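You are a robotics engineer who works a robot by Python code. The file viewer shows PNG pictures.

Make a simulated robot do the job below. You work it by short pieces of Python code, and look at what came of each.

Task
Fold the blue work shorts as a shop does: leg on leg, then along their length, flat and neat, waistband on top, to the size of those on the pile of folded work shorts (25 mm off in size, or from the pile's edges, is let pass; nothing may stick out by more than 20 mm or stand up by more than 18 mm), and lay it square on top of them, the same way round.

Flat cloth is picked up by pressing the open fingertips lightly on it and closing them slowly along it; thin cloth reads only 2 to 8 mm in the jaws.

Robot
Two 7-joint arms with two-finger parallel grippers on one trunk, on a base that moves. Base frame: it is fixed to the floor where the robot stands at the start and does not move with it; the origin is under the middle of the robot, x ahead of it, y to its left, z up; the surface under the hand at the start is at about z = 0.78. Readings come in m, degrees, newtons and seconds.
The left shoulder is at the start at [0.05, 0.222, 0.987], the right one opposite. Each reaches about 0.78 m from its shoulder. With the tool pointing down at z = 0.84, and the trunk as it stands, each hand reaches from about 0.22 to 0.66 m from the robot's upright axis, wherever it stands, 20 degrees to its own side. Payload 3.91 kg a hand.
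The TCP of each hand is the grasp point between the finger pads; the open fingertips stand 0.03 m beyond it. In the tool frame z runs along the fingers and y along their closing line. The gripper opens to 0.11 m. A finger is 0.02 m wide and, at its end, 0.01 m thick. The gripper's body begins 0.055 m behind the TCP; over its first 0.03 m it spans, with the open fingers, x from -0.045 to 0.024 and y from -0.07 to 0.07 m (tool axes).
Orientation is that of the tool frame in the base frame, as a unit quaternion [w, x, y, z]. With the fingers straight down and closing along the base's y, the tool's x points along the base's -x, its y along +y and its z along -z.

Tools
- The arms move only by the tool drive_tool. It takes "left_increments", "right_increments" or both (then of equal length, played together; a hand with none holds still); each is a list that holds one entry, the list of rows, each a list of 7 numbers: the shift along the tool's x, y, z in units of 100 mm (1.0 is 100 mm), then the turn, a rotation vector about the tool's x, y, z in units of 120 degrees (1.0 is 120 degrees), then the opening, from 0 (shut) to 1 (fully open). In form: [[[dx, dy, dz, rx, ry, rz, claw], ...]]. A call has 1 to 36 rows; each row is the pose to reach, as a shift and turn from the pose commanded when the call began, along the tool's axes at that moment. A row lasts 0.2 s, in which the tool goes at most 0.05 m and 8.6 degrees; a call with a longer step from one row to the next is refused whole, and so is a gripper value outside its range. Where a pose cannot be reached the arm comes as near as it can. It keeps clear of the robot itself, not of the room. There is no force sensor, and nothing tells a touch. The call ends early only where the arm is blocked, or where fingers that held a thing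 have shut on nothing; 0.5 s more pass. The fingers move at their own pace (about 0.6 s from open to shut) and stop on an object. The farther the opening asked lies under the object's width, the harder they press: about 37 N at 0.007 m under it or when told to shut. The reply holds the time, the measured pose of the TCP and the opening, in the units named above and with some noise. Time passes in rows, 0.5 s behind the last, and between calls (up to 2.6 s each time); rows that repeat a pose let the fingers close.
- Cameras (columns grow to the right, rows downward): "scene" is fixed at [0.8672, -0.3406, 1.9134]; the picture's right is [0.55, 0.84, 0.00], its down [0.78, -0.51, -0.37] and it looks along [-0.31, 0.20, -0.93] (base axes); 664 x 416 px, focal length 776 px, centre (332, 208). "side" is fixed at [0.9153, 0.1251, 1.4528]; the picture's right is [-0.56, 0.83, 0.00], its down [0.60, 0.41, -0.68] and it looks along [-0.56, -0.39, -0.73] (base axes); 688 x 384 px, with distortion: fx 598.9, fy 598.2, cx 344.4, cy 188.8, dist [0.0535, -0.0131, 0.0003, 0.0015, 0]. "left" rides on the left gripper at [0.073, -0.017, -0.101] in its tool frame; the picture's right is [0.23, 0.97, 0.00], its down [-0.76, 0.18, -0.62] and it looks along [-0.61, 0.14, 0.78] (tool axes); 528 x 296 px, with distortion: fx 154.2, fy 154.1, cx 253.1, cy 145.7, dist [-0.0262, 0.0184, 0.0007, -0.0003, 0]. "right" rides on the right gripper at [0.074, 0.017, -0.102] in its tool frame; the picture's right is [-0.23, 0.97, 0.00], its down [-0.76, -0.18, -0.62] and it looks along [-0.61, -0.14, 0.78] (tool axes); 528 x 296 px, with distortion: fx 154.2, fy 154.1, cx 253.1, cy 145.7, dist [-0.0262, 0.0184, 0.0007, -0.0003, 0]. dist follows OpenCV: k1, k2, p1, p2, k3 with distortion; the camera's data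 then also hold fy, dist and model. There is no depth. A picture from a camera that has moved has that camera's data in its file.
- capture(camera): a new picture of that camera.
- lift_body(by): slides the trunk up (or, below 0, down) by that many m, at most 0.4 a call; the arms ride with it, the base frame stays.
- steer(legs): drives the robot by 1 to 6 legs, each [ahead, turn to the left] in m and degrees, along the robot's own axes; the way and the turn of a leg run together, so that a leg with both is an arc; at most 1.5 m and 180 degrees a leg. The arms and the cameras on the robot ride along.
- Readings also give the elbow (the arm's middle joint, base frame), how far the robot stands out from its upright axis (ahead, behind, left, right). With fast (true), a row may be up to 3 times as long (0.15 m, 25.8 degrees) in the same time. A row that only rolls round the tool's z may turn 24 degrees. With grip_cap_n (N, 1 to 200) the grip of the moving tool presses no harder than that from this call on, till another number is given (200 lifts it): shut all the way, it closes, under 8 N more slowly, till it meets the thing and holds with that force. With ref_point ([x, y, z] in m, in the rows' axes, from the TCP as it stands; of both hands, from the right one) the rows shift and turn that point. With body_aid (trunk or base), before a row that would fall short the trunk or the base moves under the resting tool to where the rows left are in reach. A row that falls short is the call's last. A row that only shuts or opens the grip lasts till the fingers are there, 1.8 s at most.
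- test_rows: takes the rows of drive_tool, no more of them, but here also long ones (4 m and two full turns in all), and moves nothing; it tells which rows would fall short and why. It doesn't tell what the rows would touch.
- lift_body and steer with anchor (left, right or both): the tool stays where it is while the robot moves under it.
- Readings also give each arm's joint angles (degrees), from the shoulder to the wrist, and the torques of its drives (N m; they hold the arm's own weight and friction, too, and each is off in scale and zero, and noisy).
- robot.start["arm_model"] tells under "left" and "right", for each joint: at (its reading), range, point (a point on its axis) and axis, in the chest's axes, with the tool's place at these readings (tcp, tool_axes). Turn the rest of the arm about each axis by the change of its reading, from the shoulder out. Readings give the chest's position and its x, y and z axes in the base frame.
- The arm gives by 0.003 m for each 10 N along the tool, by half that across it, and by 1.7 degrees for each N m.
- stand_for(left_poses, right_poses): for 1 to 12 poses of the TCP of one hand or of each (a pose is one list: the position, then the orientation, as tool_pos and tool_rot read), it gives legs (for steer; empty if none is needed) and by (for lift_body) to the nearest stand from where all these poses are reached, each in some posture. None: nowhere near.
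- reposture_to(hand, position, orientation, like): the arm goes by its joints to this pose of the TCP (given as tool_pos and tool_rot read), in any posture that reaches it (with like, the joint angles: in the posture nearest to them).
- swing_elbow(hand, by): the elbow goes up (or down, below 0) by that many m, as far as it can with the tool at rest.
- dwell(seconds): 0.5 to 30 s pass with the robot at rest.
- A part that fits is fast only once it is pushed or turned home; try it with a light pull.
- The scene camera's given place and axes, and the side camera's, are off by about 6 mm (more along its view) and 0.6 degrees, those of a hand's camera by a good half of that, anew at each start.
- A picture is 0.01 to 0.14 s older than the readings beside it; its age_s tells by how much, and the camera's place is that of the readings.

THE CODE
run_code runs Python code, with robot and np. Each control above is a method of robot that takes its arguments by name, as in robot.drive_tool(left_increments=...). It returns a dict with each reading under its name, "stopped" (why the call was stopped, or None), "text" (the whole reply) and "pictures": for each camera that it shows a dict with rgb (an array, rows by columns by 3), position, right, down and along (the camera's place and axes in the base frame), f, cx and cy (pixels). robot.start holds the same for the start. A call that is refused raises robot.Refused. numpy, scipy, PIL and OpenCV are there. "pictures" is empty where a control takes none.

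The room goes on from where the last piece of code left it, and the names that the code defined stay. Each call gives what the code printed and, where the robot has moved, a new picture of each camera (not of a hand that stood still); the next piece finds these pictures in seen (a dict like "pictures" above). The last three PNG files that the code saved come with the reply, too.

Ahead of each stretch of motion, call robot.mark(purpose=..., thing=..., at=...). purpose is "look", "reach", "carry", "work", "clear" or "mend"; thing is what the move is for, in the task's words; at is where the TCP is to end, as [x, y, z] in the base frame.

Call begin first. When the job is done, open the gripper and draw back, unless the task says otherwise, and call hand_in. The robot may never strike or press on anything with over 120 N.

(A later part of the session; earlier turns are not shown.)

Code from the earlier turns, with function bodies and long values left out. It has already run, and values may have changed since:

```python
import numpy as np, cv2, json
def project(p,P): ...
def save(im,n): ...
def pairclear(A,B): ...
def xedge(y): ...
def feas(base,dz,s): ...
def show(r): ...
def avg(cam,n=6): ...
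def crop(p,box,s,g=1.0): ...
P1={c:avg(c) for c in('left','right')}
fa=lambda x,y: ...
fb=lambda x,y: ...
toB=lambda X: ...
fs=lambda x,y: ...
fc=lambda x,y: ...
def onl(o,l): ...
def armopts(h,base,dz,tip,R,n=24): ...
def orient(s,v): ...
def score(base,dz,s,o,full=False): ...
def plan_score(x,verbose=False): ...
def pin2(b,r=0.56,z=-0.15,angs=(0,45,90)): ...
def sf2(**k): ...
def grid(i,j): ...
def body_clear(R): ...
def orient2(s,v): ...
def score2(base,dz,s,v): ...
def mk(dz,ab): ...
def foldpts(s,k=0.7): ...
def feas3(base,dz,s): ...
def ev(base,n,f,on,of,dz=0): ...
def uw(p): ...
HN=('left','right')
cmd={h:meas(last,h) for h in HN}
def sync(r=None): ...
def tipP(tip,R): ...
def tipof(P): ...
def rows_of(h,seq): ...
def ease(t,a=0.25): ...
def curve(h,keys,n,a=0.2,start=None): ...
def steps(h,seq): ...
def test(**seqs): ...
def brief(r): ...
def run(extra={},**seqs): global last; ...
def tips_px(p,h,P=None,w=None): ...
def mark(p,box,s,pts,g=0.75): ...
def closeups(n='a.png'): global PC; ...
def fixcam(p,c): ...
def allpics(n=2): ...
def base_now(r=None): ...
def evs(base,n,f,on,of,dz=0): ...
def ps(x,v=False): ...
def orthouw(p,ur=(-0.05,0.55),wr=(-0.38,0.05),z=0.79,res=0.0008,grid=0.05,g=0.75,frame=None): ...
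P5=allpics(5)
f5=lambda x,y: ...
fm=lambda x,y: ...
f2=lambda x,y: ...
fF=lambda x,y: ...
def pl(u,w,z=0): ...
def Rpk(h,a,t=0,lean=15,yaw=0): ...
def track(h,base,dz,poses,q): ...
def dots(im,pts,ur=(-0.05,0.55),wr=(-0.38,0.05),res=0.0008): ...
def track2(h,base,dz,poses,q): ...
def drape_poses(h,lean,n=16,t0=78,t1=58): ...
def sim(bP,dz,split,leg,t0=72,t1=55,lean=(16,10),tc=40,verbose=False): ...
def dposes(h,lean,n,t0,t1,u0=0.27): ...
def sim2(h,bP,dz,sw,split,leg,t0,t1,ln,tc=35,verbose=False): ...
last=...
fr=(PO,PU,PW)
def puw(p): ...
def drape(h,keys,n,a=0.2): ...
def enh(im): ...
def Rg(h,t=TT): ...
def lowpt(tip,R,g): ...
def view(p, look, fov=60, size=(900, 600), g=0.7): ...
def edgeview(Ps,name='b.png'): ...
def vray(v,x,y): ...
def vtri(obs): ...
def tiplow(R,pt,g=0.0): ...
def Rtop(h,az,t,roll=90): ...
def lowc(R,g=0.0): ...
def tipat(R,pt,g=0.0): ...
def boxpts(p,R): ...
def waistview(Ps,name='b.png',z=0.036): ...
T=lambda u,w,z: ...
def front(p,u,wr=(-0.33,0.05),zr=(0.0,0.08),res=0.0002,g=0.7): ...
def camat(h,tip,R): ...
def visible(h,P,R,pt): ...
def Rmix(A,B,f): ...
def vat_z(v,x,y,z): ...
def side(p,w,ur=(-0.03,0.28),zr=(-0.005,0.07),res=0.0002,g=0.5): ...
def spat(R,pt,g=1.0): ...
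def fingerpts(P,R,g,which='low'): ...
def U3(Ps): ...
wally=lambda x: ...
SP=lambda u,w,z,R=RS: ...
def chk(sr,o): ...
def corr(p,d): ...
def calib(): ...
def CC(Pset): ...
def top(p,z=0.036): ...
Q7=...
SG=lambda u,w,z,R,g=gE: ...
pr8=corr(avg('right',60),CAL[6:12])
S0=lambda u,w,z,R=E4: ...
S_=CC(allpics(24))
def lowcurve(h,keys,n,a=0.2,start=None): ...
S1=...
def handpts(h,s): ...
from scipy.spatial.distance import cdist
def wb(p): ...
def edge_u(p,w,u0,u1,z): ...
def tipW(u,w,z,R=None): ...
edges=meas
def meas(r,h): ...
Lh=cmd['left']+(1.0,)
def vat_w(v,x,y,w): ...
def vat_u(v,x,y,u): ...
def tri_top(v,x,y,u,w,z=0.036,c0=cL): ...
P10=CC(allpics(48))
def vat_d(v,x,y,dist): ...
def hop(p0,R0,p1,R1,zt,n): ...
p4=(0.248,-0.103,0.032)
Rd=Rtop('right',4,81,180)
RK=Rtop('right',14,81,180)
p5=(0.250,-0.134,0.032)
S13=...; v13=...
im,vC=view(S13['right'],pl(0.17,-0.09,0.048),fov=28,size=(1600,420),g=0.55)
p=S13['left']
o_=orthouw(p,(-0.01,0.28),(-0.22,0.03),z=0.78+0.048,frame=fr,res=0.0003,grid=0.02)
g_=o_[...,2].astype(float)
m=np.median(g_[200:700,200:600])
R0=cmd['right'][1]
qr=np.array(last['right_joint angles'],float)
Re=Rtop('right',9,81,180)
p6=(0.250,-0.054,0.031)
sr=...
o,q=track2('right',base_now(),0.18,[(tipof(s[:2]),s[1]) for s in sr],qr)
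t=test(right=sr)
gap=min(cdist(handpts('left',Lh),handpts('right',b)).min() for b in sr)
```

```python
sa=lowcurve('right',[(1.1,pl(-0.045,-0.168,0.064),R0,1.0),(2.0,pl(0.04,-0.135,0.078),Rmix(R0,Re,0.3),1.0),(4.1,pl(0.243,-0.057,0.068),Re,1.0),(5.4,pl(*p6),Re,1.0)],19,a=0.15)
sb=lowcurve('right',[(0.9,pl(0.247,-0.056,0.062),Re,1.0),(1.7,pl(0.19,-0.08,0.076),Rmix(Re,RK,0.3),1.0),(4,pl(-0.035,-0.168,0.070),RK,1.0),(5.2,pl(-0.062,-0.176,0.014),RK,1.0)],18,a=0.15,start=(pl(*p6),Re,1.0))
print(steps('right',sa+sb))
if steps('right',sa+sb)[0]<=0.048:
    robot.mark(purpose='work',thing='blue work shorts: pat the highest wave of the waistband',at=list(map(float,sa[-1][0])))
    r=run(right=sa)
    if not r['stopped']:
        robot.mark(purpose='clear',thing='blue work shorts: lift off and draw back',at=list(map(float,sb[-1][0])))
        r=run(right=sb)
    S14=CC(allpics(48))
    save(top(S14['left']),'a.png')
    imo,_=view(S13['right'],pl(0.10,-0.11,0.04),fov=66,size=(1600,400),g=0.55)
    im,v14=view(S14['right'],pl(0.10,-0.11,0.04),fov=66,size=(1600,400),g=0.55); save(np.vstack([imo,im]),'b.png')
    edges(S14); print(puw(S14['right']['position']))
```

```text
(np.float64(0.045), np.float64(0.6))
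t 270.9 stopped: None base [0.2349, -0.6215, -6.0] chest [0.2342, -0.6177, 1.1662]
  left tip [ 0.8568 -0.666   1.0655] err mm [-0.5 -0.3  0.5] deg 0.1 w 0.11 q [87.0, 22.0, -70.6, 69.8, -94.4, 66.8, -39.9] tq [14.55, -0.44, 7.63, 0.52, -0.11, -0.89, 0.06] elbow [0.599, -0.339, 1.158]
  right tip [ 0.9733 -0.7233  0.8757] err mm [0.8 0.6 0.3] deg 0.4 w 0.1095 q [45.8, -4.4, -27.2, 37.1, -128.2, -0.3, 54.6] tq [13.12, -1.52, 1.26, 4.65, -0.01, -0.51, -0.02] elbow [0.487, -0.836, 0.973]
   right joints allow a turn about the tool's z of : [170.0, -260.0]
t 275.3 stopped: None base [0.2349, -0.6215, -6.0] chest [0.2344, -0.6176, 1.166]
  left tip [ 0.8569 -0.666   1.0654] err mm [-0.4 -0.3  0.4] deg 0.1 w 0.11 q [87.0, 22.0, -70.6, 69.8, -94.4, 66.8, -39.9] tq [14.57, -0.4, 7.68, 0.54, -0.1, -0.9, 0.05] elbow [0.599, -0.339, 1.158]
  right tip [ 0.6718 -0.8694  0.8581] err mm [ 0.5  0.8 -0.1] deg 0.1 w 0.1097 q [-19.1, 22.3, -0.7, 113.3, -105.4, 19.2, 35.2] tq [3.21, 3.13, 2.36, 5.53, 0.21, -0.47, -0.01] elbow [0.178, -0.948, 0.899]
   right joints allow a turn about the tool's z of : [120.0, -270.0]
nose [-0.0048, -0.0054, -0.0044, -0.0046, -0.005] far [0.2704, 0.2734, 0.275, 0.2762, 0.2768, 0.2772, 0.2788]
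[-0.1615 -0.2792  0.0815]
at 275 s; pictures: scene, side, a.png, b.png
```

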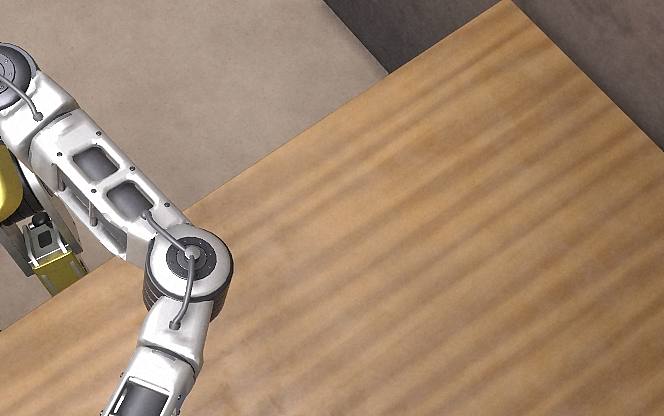

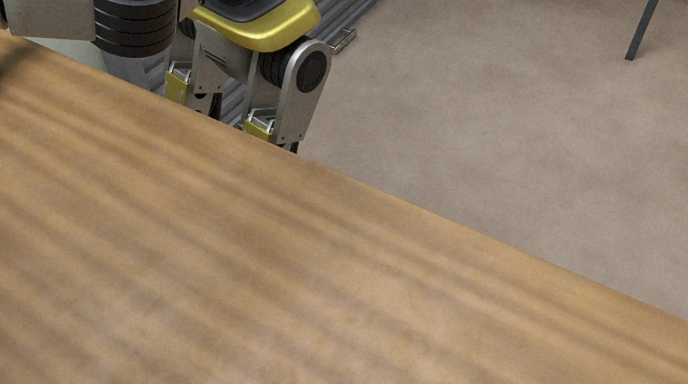

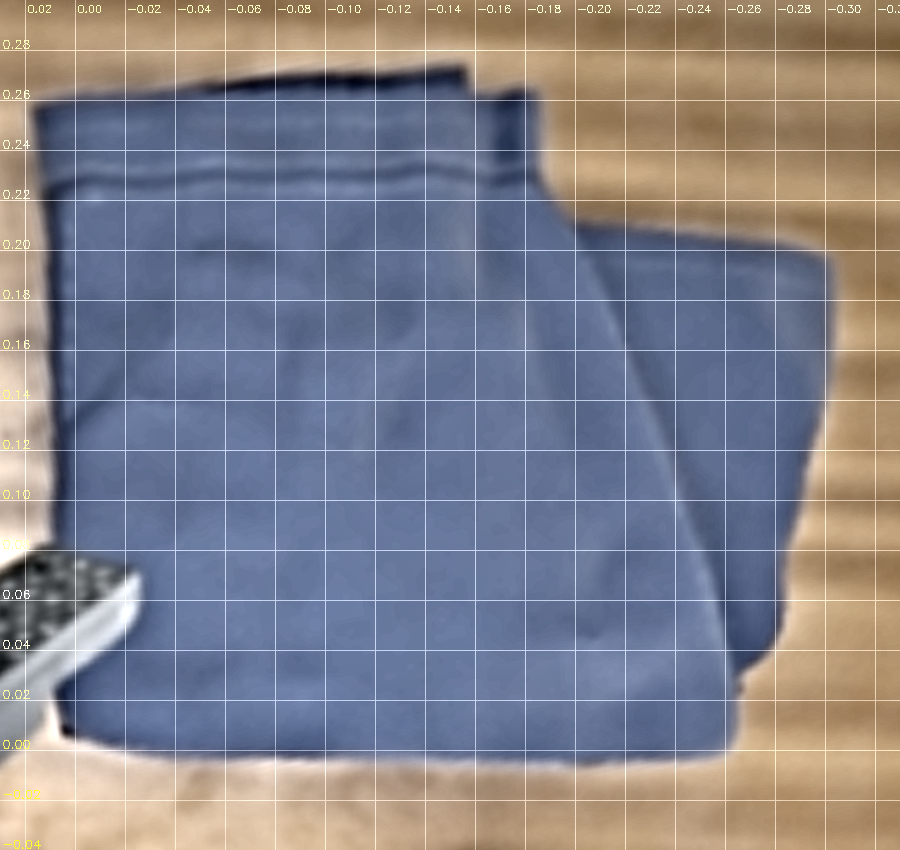

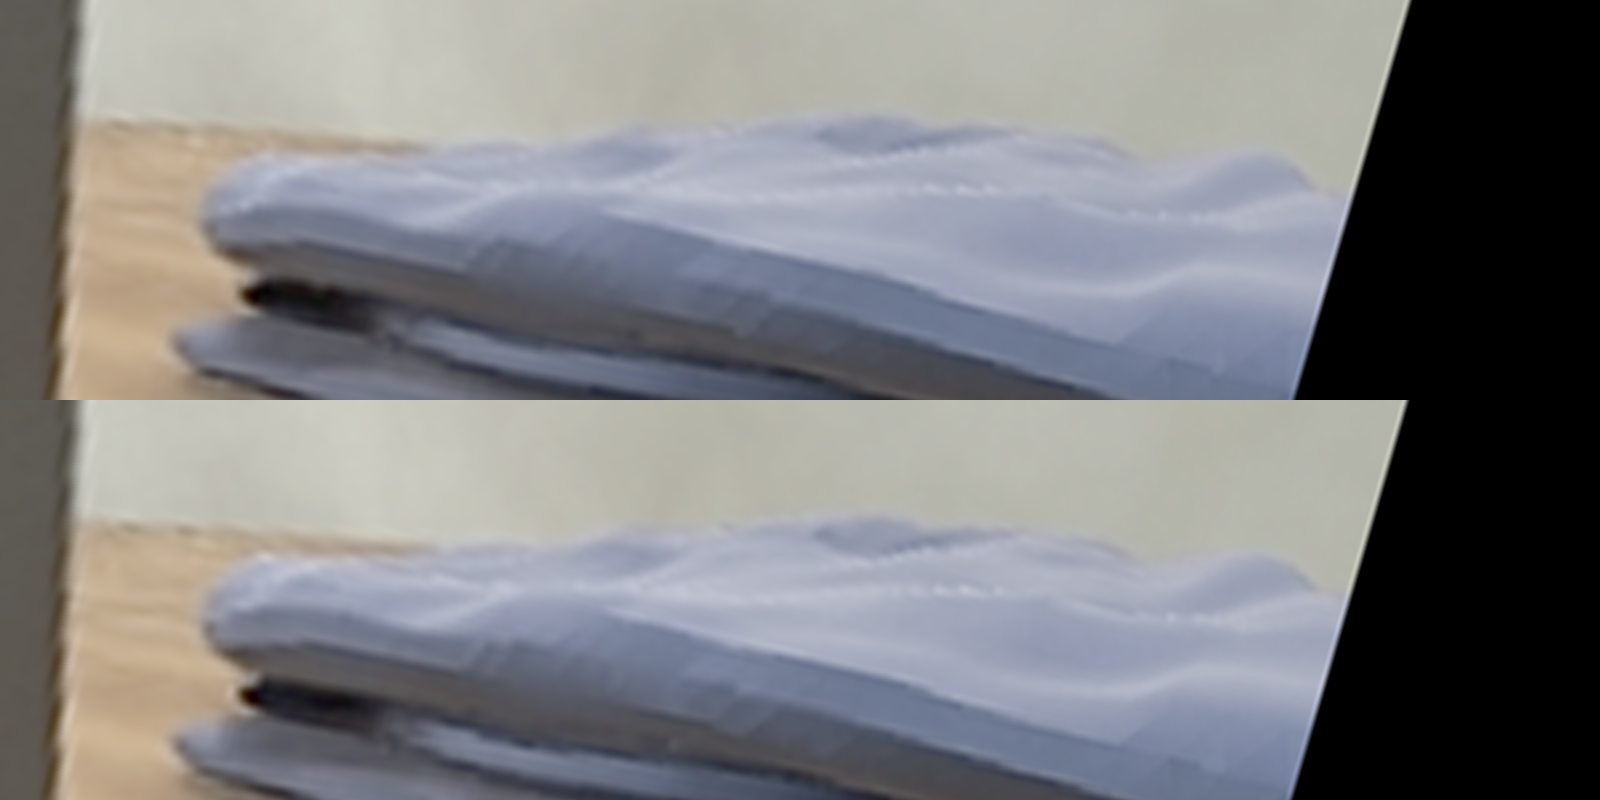

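```python
R0=cmd['right'][1]; qr=np.array(last['right_joint angles'],float)
RF=Rtop('right',18,70,180)
sr=lowcurve('right',[(1,pl(-0.095,-0.185,0.12),RF,1.0)],7,a=0.3)
o,q=track2('right',base_now(),0.18,[(tipof(s[:2]),s[1]) for s in sr],qr); print(o[-1]); t=test(right=sr)
if 'every row' in t['text'] and steps('right',sr)[0]<=0.048:
    robot.mark(purpose='clear',thing='blue work shorts: hands clear of the pile',at=list(map(float,sr[-1][0])))
    r=run(right=sr)
S15=CC(allpics(32))
save(top(S15['left']),'a.png')
im,_=view(S15['right'],pl(0.12,-0.14,0.03),fov=70,size=(1200,600),g=0.6); save(im,'b.png')
def edge_w(p,u,w0,w1,z):
    ws=np.arange(w0,w1,0.0002*np.sign(w1-w0)); out=[]
    for du in(-0.003,0,0.003):
        uv=project(p,np.array([pl(u+du,w,z) for w in ws])).astype(np.float32)
        out.append(cv2.remap(np.ascontiguousarray(p['rgb'].astype(np.float32)),uv[None,:,0],uv[None,:,1],cv2.INTER_LINEAR)[0][:,0])
    s=np.mean(out,0); return round(float(ws[np.argmax(s<(s[-25:].mean()+s[:25].mean())/2)]),4)
p=S15['left']; edges(S15)
print('nose right',[float(edge_u(p,w,-0.025,0.012,0.033)) for w in(-0.15,-0.18,-0.21,-0.24)])
print('left edge',[edge_w(p,u,0.024,-0.005,0.036) for u in(0.12,0.16,0.2,0.23,0.25)])
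print('right edge',[edge_w(p,u,-0.325,-0.285,0.03) for u in(0.16,0.175,0.19)])
```

```text
([-13, 24, 12, 135, -128, 54, 71], [0.2, -0.96, 0.9], 9, np.float64(0.0))
{'right': (np.float64(0.023), np.float64(2.4))}
every row is in reach
t 277.1 stopped: None base [0.2349, -0.6215, -6.0] chest [0.2344, -0.6177, 1.1665]
  left tip [ 0.857  -0.666   1.0655] err mm [-0.3 -0.3  0.5] deg 0.1 w 0.11 q [87.0, 22.0, -70.6, 69.8, -94.4, 66.8, -39.9] tq [14.48, -0.52, 7.64, 0.39, -0.09, -0.9, 0.06] elbow [0.599, -0.339, 1.158]
  right tip [ 0.6505 -0.8764  0.9614] err mm [0.5 0.2 0.4] deg 0.2 w 0.1097 q [-12.9, 24.3, 12.0, 134.7, -127.8, 54.9, 71.1] tq [3.11, 3.99, 2.35, 4.38, 0.34, -0.88, -0.09] elbow [0.206, -0.965, 0.899]
   right joints allow a turn about the tool's z of : [90.0, -310.0]
nose [-0.0048, -0.0054, -0.0044, -0.0046, -0.0052] far [0.2704, 0.2734, 0.275, 0.2762, 0.2766, 0.2772, 0.2788]
nose right [-0.0052, -0.0056, -0.0058, -0.0042]
left edge [0.0104, 0.0114, 0.012, 0.0144, 0.0168]
right edge [-0.307, -0.308, -0.3078]
at 277 s; pictures: scene, right, side, a.png, b.png
```

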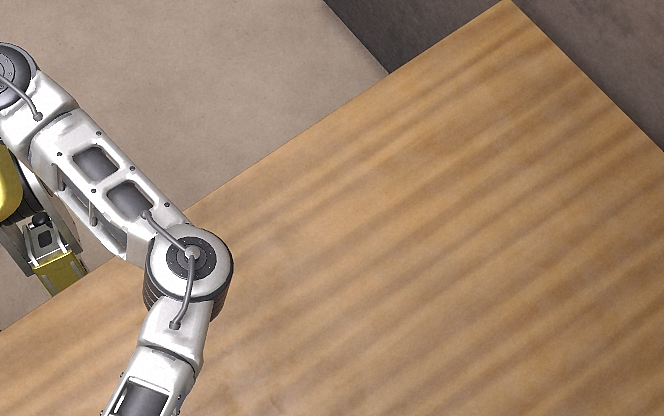

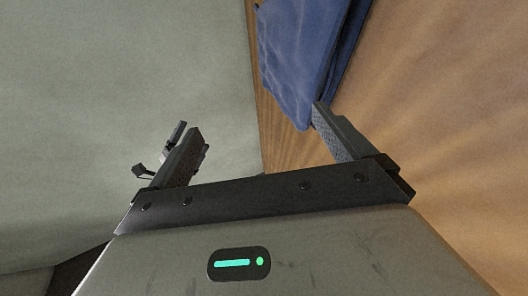

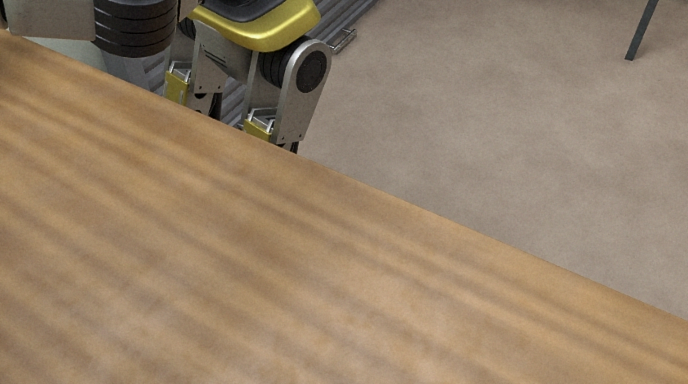

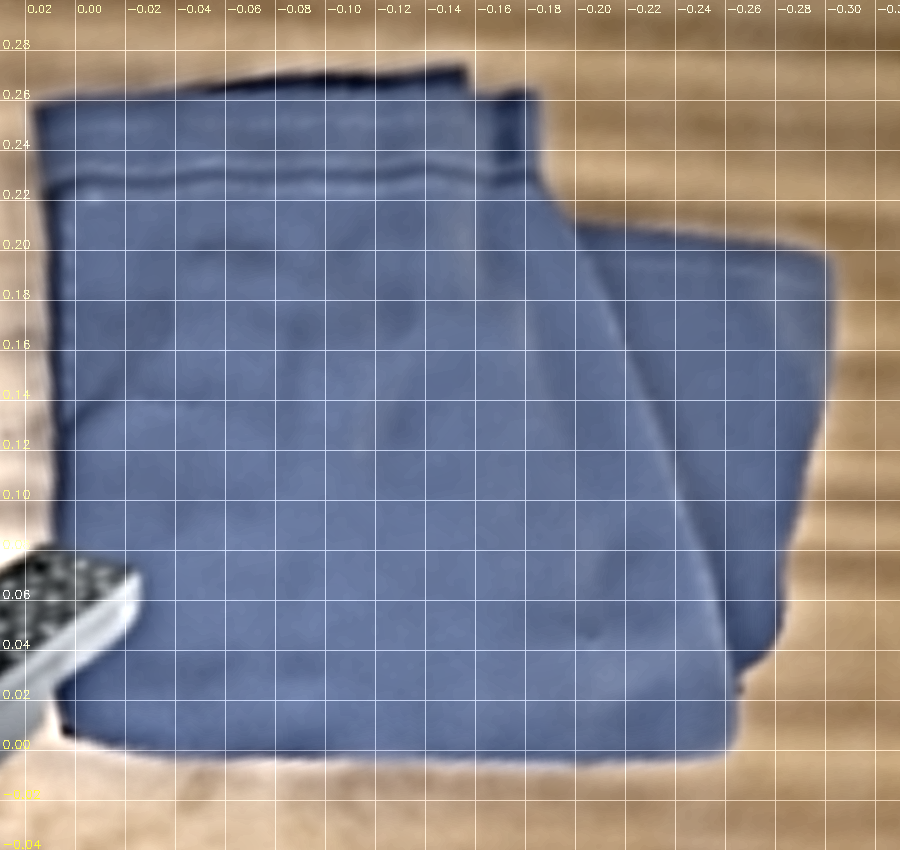

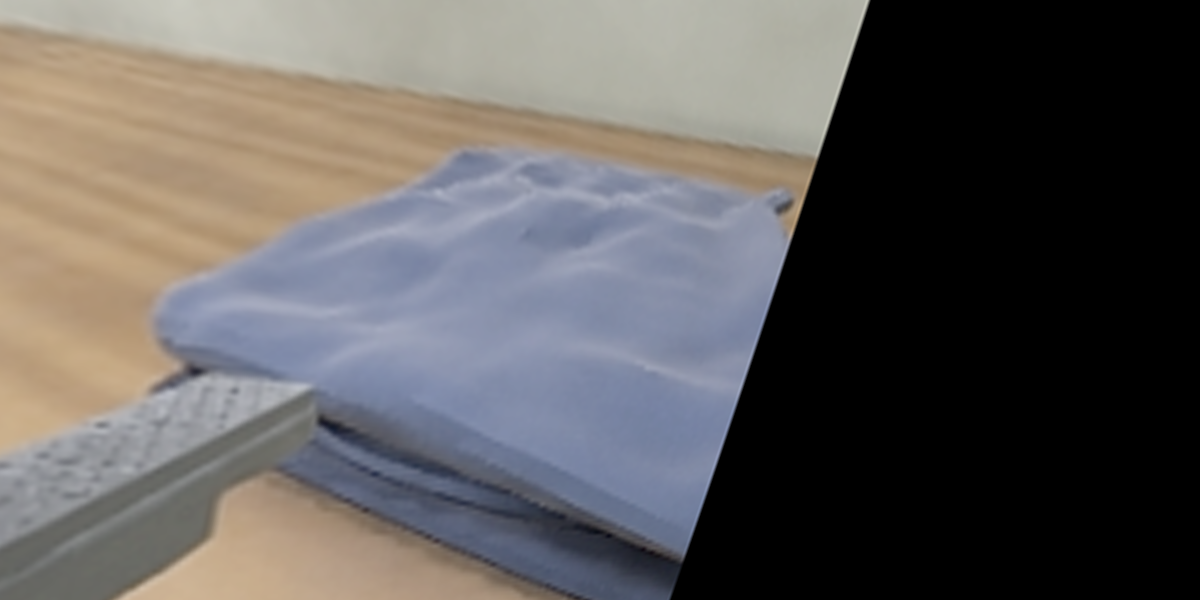

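```python
def ispic(p): return isinstance(p,dict) and 'rgb' in p and 'position' in p
for k,vv in list(globals().items()):
    if ispic(vv): 
        c=puw(vv['position']); print(k,c.round(3),vv['rgb'].shape[:2])
    elif isinstance(vv,dict) and any(ispic(x) for x in vv.values()):
        print(k,{h:puw(x['position']).round(3).tolist() for h,x in vv.items() if ispic(x) and h in HN})
```

```text
seen {'right': [-0.174, -0.289, 0.21], 'left': [0.115, 0.029, 0.431]}
p [0.112 0.03  0.44 ] (296, 528)
P0 {'right': [-0.339, 0.415, 0.344], 'left': [-0.293, 0.714, 0.344]}
sc [0.186 0.338 1.133] (416, 664)
sd [0.273 0.798 0.673] (384, 688)
cl [-0.293  0.714  0.344] (296, 528)
cr [-0.339  0.415  0.344] (296, 528)
P1 {'left': [-0.133, 0.281, 0.343], 'right': [-0.154, -0.02, 0.344]}
L1 [-0.133  0.281  0.343] (296, 528)
R1 [-0.154 -0.02   0.344] (296, 528)
P2 {'left': [-0.23, 0.53, 0.343], 'right': [-0.036, 0.3, 0.344]}
P3 {'left': [-0.423, 0.712, 0.343], 'right': [-0.136, 0.623, 0.343]}
P4 {'left': [-0.194, 0.803, 0.203], 'right': [0.087, 0.693, 0.131]}
PC {'left': [-0.079, -0.095, 0.127], 'right': [-0.081, -0.181, 0.129]}
sc2 [0.186 0.338 1.133] (416, 664)
sd2 [0.273 0.798 0.673] (384, 688)
scF [0.186 0.338 1.133] (416, 664)
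PF {'left': [-0.173, 0.183, 0.271], 'right': [0.072, 0.214, 0.221]}
Pm {'left': [-0.333, 0.53, 0.312], 'right': [-0.223, 0.143, 0.192]}
P5 {'left': [-0.078, 0.384, 0.311], 'right': [-0.157, -0.01, 0.191]}
P6 {'left': [0.012, 0.402, 0.195], 'right': [0.014, 0.29, 0.196]}
PH {'left': [0.012, 0.402, 0.395], 'right': [0.014, 0.292, 0.396]}
c1 {'left': [-0.138, 0.28, 0.352], 'right': [-0.157, -0.02, 0.343]}
PP {'left': [0.163, -0.08, 0.369], 'right': [0.163, -0.182, 0.369]}
PD {'left': [-0.066, -0.079, 0.15], 'right': [-0.066, -0.183, 0.15]}
PE {'left': [-0.12, -0.079, 0.207], 'right': [-0.119, -0.182, 0.206]}
PT {'left': [0.13, -0.036, 0.344], 'right': [0.12, -0.19, 0.31]}
Pz {'left': [0.13, -0.036, 0.344], 'right': [0.12, -0.19, 0.31]}
PG {'left': [-0.116, -0.094, 0.143], 'right': [-0.118, -0.181, 0.144]}
PI {'left': [-0.079, -0.095, 0.127], 'right': [-0.081, -0.181, 0.129]}
PJ {'left': [-0.079, -0.095, 0.127], 'right': [-0.081, -0.181, 0.129]}
PK {'left': [-0.092, -0.095, 0.127], 'right': [-0.094, -0.18, 0.129]}
PL_ {'left': [-0.089, -0.095, 0.163], 'right': [-0.091, -0.18, 0.164]}
PM {'left': [-0.074, -0.095, 0.163], 'right': [-0.075, -0.18, 0.165]}
PN {'left': [-0.073, -0.095, 0.125], 'right': [-0.075, -0.18, 0.126]}
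PO_ {'left': [-0.092, -0.095, 0.124], 'right': [-0.094, -0.18, 0.126]}
PQ {'left': [-0.13, -0.095, 0.139], 'right': [-0.131, -0.181, 0.141]}
PU_ {'left': [0.119, -0.036, 0.344], 'right': [0.111, -0.19, 0.311]}
singles {}
PV {'left': [0.138, -0.017, 0.147], 'right': [0.184, -0.154, 0.179]}
PW_ {'left': [0.138, -0.016, 0.142], 'right': [0.172, -0.247, 0.205]}
PX {'left': [0.101, -0.015, 0.189], 'right': [0.172, -0.247, 0.205]}
PY {'left': [-0.14, -0.057, 0.1], 'right': [0.172, -0.247, 0.205]}
PZ {'left': [-0.136, -0.054, 0.07], 'right': [0.068, -0.419, 0.117]}
pr [ 0.068 -0.419  0.117] (296, 528)
Q1 {'left': [-0.127, -0.119, 0.107], 'right': [0.052, -0.42, 0.122]}
Q2 {'left': [-0.119, -0.12, 0.076], 'right': [0.067, -0.398, 0.136]}
Q3 {'left': [-0.119, -0.12, 0.076], 'right': [0.102, -0.4, 0.123]}
Q4 {'left': [-0.119, -0.12, 0.076], 'right': [0.112, -0.387, 0.144]}
Q5 {'left': [-0.091, -0.04, 0.077], 'right': [0.089, -0.422, 0.114]}
Q6 {'left': [-0.15, -0.001, 0.087], 'right': [0.075, -0.357, 0.099]}
cU {'left': [0.116, -0.035, 0.353], 'right': [0.111, -0.188, 0.311]}
cP {'left': [0.154, -0.082, 0.373], 'right': [0.163, -0.179, 0.37]}
cG {'left': [-0.124, -0.098, 0.148], 'right': [-0.118, -0.178, 0.144]}
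Q7 {'left': [0.112, -0.044, 0.38], 'right': [-0.024, -0.426, 0.11]}
pr7 [-0.024 -0.426  0.11 ] (296, 528)
cX {'left': [0.094, -0.015, 0.194], 'right': [0.174, -0.247, 0.207]}
Q8 {'left': [0.112, -0.044, 0.38], 'right': [0.039, -0.404, 0.098]}
pr8 [ 0.039 -0.404  0.098] (296, 528)
pl8 [ 0.112 -0.044  0.38 ] (296, 528)
Q9 {'left': [0.112, -0.044, 0.38], 'right': [0.035, -0.407, 0.084]}
Q10 {'left': [0.112, -0.044, 0.38], 'right': [0.02, -0.411, 0.084]}
Q11 {'left': [0.112, -0.044, 0.38], 'right': [-0.024, -0.399, 0.131]}
pl11 [ 0.112 -0.044  0.38 ] (296, 528)
Q12 {'left': [0.112, -0.044, 0.38], 'right': [-0.037, -0.395, 0.086]}
pl12 [ 0.112 -0.044  0.38 ] (296, 528)
S_ {'left': [0.112, -0.044, 0.38], 'right': [-0.037, -0.395, 0.086]}
S1 {'left': [0.112, -0.044, 0.38], 'right': [-0.011, -0.37, 0.1]}
S2 {'left': [0.112, 0.03, 0.44], 'right': [0.178, -0.12, 0.183]}
S3 {'left': [0.112, 0.03, 0.441], 'right': [0.187, -0.12, 0.181]}
S4 {'left': [0.112, 0.03, 0.441], 'right': [0.194, -0.121, 0.176]}
St {'left': [0.111, 0.03, 0.441], 'right': [0.144, -0.134, 0.182]}
S5 {'left': [0.111, 0.03, 0.441], 'right': [0.144, -0.134, 0.182]}
S6 {'left': [0.111, 0.03, 0.441], 'right': [0.166, -0.135, 0.18]}
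S7 {'left': [0.112, 0.03, 0.44], 'right': [-0.105, -0.198, 0.084]}
S8 {'left': [0.112, 0.03, 0.44], 'right': [0.031, -0.108, 0.107]}
S9 {'left': [0.112, 0.03, 0.44], 'right': [0.14, -0.23, 0.133]}
S10 {'left': [0.112, 0.03, 0.44], 'right': [-0.17, -0.33, 0.084]}
P10 {'left': [0.112, 0.03, 0.44], 'right': [-0.17, -0.33, 0.084]}
S11 {'left': [0.112, 0.03, 0.44], 'right': [-0.022, -0.114, 0.099]}
S12 {'left': [0.112, 0.03, 0.441], 'right': [0.142, -0.199, 0.1]}
S13 {'left': [0.112, 0.03, 0.441], 'right': [-0.162, -0.279, 0.082]}
S14 {'left': [0.112, 0.03, 0.44], 'right': [-0.162, -0.279, 0.082]}
S15 {'left': [0.112, 0.03, 0.44], 'right': [-0.173, -0.291, 0.21]}
at 277 s; pictures: none, as the robot has not moved
```

```python
cb=CC(P1); c5=CC(P5)
save(top(cb['right'],0.02),'a.png')
im,v1=view(S1['right'],pl(0.19,-0.295,0.03),fov=24,size=(1000,500),g=0.55)
im2,vq=view(S_['right'],pl(0.19,-0.295,0.03),fov=24,size=(1000,500),g=0.55)
im3,vr=view(P10['right'],pl(0.19,-0.295,0.03),fov=14,size=(1000,500),g=0.55)
save(np.vstack([im,im3]),'b.png')
for nm,p in(('P1r',cb['right']),('P1l',cb['left']),('P5r',c5['right'])):
    for z in(0.005,0.02):
        print(nm,z,'left',[edge_w(p,u,0.025,-0.02,z) for u in(0.05,0.12,0.2,0.24)],'right',[edge_w(p,u,-0.335,-0.275,z) for u in(0.13,0.15,0.165,0.175)])
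for z in(0.025,0.03,0.035,0.04): print(z,'mine right',[[edge_w(q_['left'],u,-0.327,-0.283,z) for u in(0.16,0.175,0.19)] for q_ in(S1,S15)])
for nm in('S2','S5','S6'):
    for z in(0.03,0.04): print(nm,z,'mine left (right cam)',[edge_w(globals()[nm]['right'],u,0.035,-0.005,z) for u in(0.22,0.24,0.25)])
```

```text
P1r 0.005 left [0.0038, 0.0038, 0.004, 0.0108] right [-0.3304, -0.335, -0.335, -0.335]
P1r 0.02 left [0.003, 0.0028, 0.0044, 0.025] right [-0.3216, -0.335, -0.335, -0.335]
P1l 0.005 left [0.007, 0.0072, 0.0054, 0.025] right [-0.335, -0.335, -0.335, -0.335]
P1l 0.02 left [0.02, 0.019, 0.025, 0.0242] right [-0.335, -0.335, -0.335, -0.335]
P5r 0.005 left [0.0052, 0.025, 0.025, -0.0058] right [-0.297, -0.3052, -0.3092, -0.325]
P5r 0.02 left [0.0038, 0.025, 0.0248, 0.025] right [-0.2998, -0.335, -0.3224, -0.335]
0.025 mine right [[-0.3096, -0.3118, -0.3124], [-0.3108, -0.3118, -0.3116]]
0.03 mine right [[-0.306, -0.3082, -0.3086], [-0.307, -0.3078, -0.3076]]
0.035 mine right [[-0.3024, -0.3044, -0.3046], [-0.303, -0.3038, -0.3034]]
0.04 mine right [[-0.2986, -0.3006, -0.3004], [-0.2992, -0.2996, -0.2992]]
S2 0.03 mine left (right cam) [0.0166, 0.0128, 0.014]
S2 0.04 mine left (right cam) [0.0072, 0.0048, 0.006]
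S5 0.03 mine left (right cam) [0.0164, 0.0122, 0.013]
S5 0.04 mine left (right cam) [0.0058, 0.0036, 0.0044]
S6 0.03 mine left (right cam) [0.0198, 0.012, 0.0104]
S6 0.04 mine left (right cam) [0.0088, 0.0016, 0.0016]
at 277 s; pictures: a.png, b.png
```

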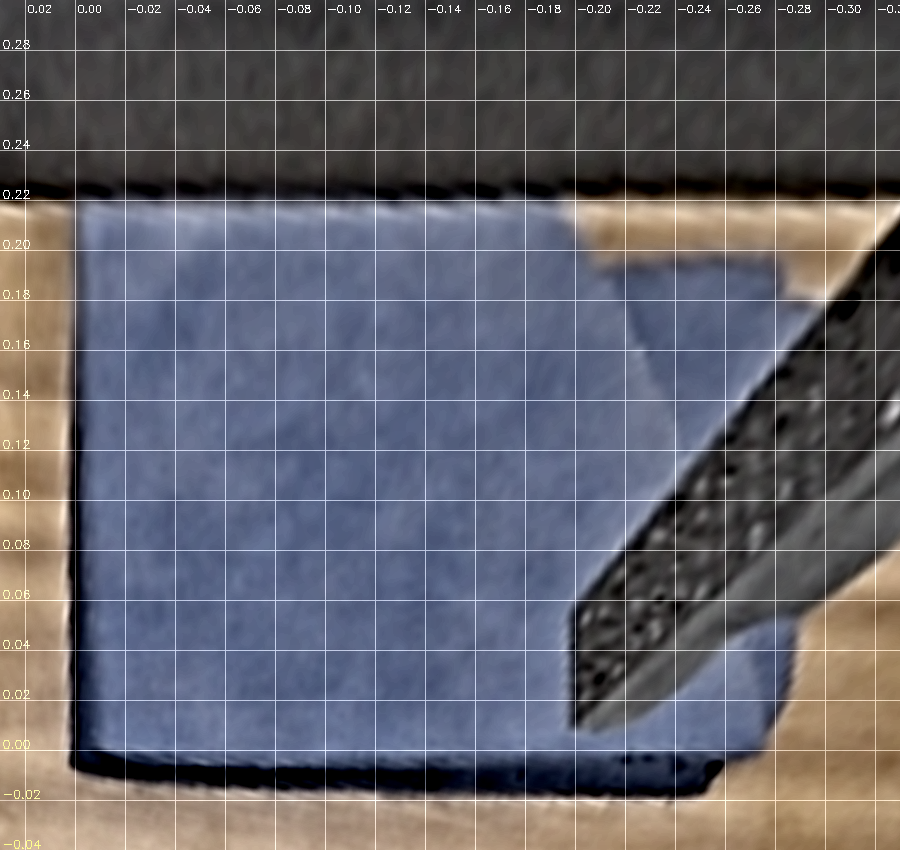

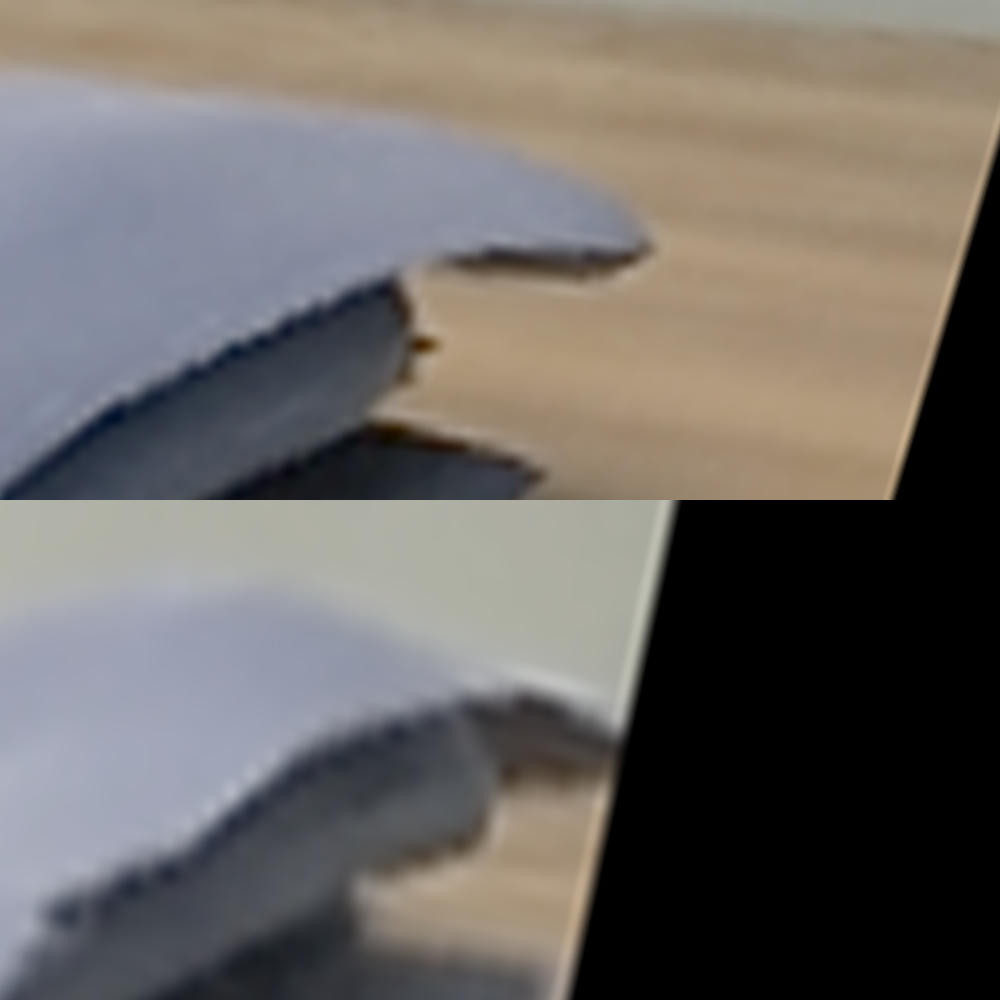

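```python
print('my hem tip',tri_top(v1,655,247,0.195,-0.3035,0.036,S1['left']['position']))
print('along u (w direct):',[vat_u(vr,625,250,u).round(4).tolist() for u in(0.19,0.197)])
print('pile hem tip',[vat_u(v1,545,476,u).round(4).tolist() for u in(0.165,0.175,0.185)])
print('my lower hem',[vat_u(v1,405,290,u).round(4).tolist() for u in(0.15,0.16,0.17,0.18)])
im,vs=view(S1['right'],pl(0.17,-0.29,0.018),fov=30,size=(1200,700),g=0.45)
im2,vt=view(P10['right'],pl(0.17,-0.29,0.018),fov=17,size=(1200,700),g=0.45)
save(np.vstack([im,im2]),'a.png')
c7=Q7; im3,vu=view(pr8,pl(0.17,-0.29,0.018),fov=44,size=(1200,700),g=0.45); save(im3,'b.png')
```

```text
my hem tip (array([ 0.1966, -0.3084,  0.0297]), 0.1)
along u (w direct): [[0.19, -0.3063, 0.0302], [0.197, -0.3058, 0.0291]]
pile hem tip [[0.165, -0.3085, 0.0187], [0.175, -0.305, 0.0141], [0.185, -0.3015, 0.0095]]
my lower hem [[0.15, -0.302, 0.0397], [0.16, -0.2978, 0.0359], [0.17, -0.2936, 0.0322], [0.18, -0.2893, 0.0285]]
at 277 s; pictures: a.png, b.png
```

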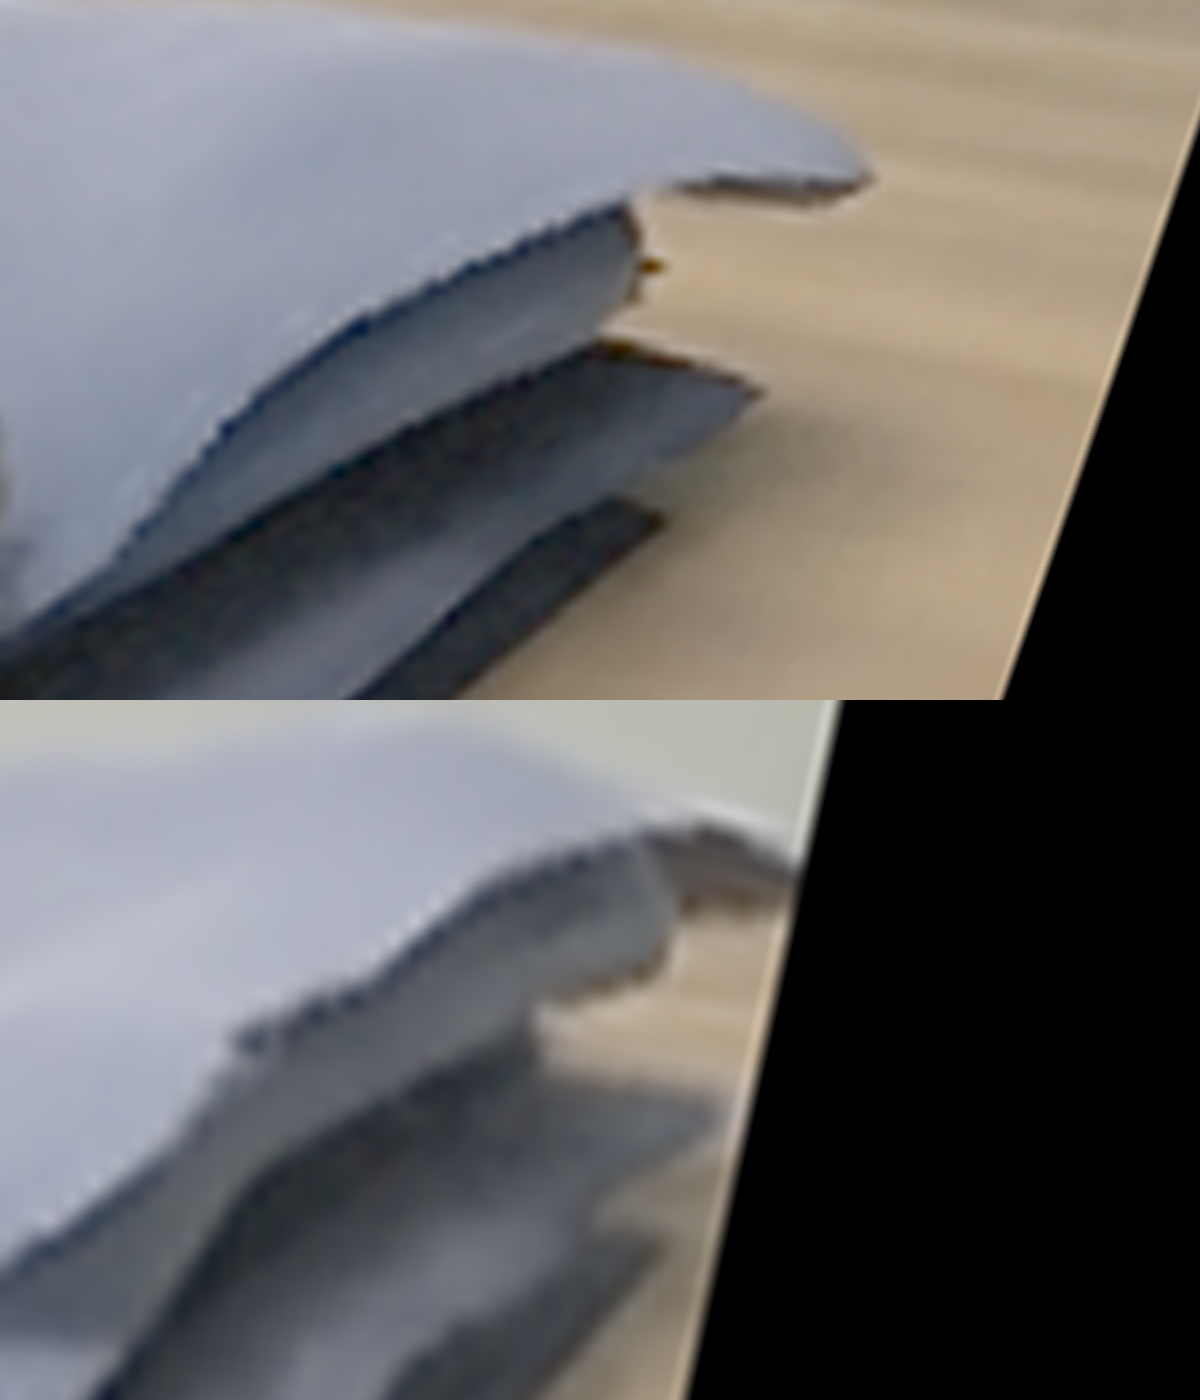

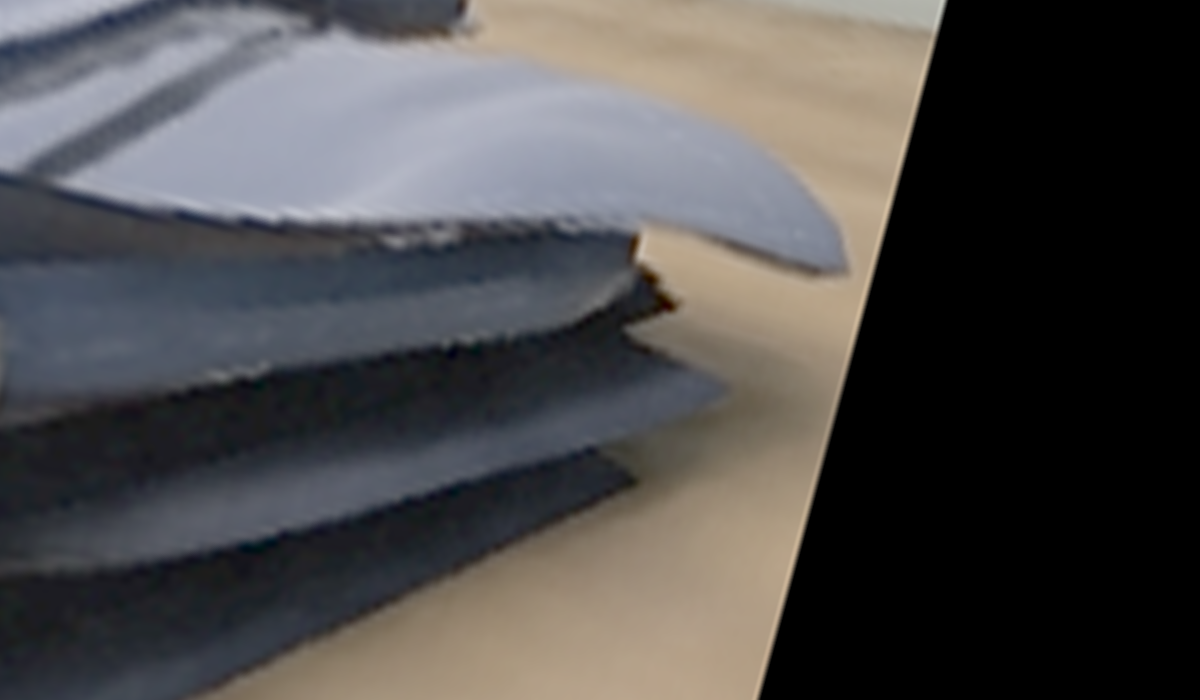

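```python
print('pile top pair hem tip',vtri([(vs,765,393),(vt,730,412),(vu,730,387)]))
print('pile low pair hem tip',vtri([(vs,665,521),(vt,662,540),(vu,638,483)]))
print('my hem tip',vtri([(vs,876,178),(vt,812,188)]))
# left corner: left camera (nearly overhead) and right camera's low views
p=S15['left']; print([edge_w(p,u,0.026,0.0,0.036) for u in(0.235,0.245,0.25,0.253)],puw(p['position']))
print('pile left',[[edge_w(cb['right'],u,0.016,-0.015,z) for u in(0.02,0.06,0.1,0.14,0.18,0.2)] for z in(0.015,)])
for nm in('S2','S5','S6'):
    print(nm,[edge_w(globals()[nm]['left'],u,0.026,0.0,0.036) for u in(0.24,0.25)],[[edge_w(globals()[nm]['right'],u,0.035,-0.005,z) for u in(0.24,0.25)] for z in(0.026,0.03)])
save(enh(orthouw(p,(0.16,0.29),(-0.06,0.035),z=0.78+0.03,frame=fr,res=0.00015,grid=0.01)),'a.png')
```

```text
pile top pair hem tip (array([ 0.1852, -0.3004,  0.0098]), [1.0, 0.4, 0.8])
pile low pair hem tip (array([ 0.171 , -0.2959,  0.0006]), [0.6, 0.7, 0.4])
my hem tip (array([ 0.2043, -0.3062,  0.0273]), [0.1, 0.1])
[0.0156, 0.0164, 0.017, 0.0172] [0.1119 0.03   0.4404]
pile left [[0.0028, 0.0028, 0.0034, 0.0028, 0.002, 0.0026]]
S2 [0.015, 0.0152] [[0.016, 0.0172], [0.0128, 0.014]]
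S5 [0.0154, 0.0158] [[0.0162, 0.0166], [0.0122, 0.013]]
S6 [0.0164, 0.0178] [[0.0166, 0.0146], [0.012, 0.0104]]
at 277 s; pictures: a.png
```

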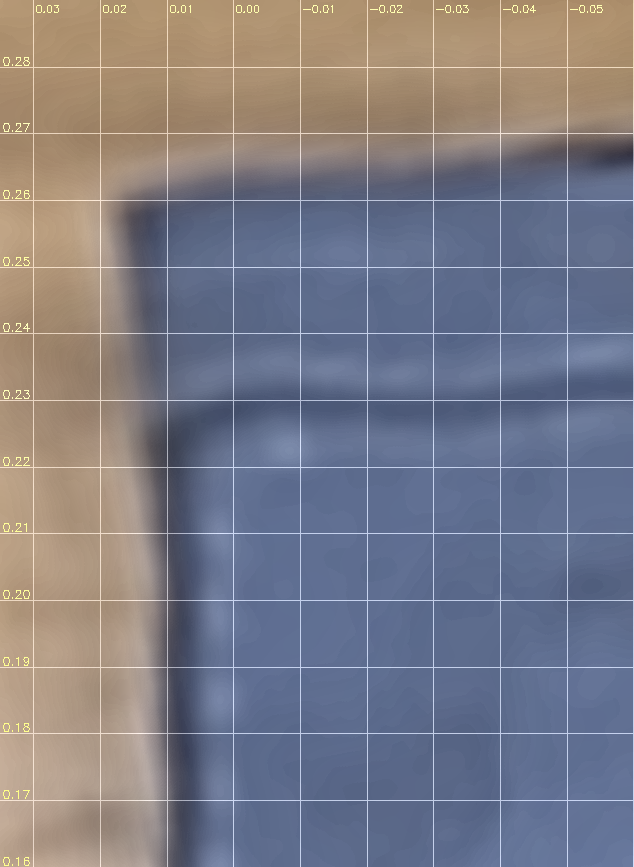

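Request:
hand_in()

```text
Handed in.
```

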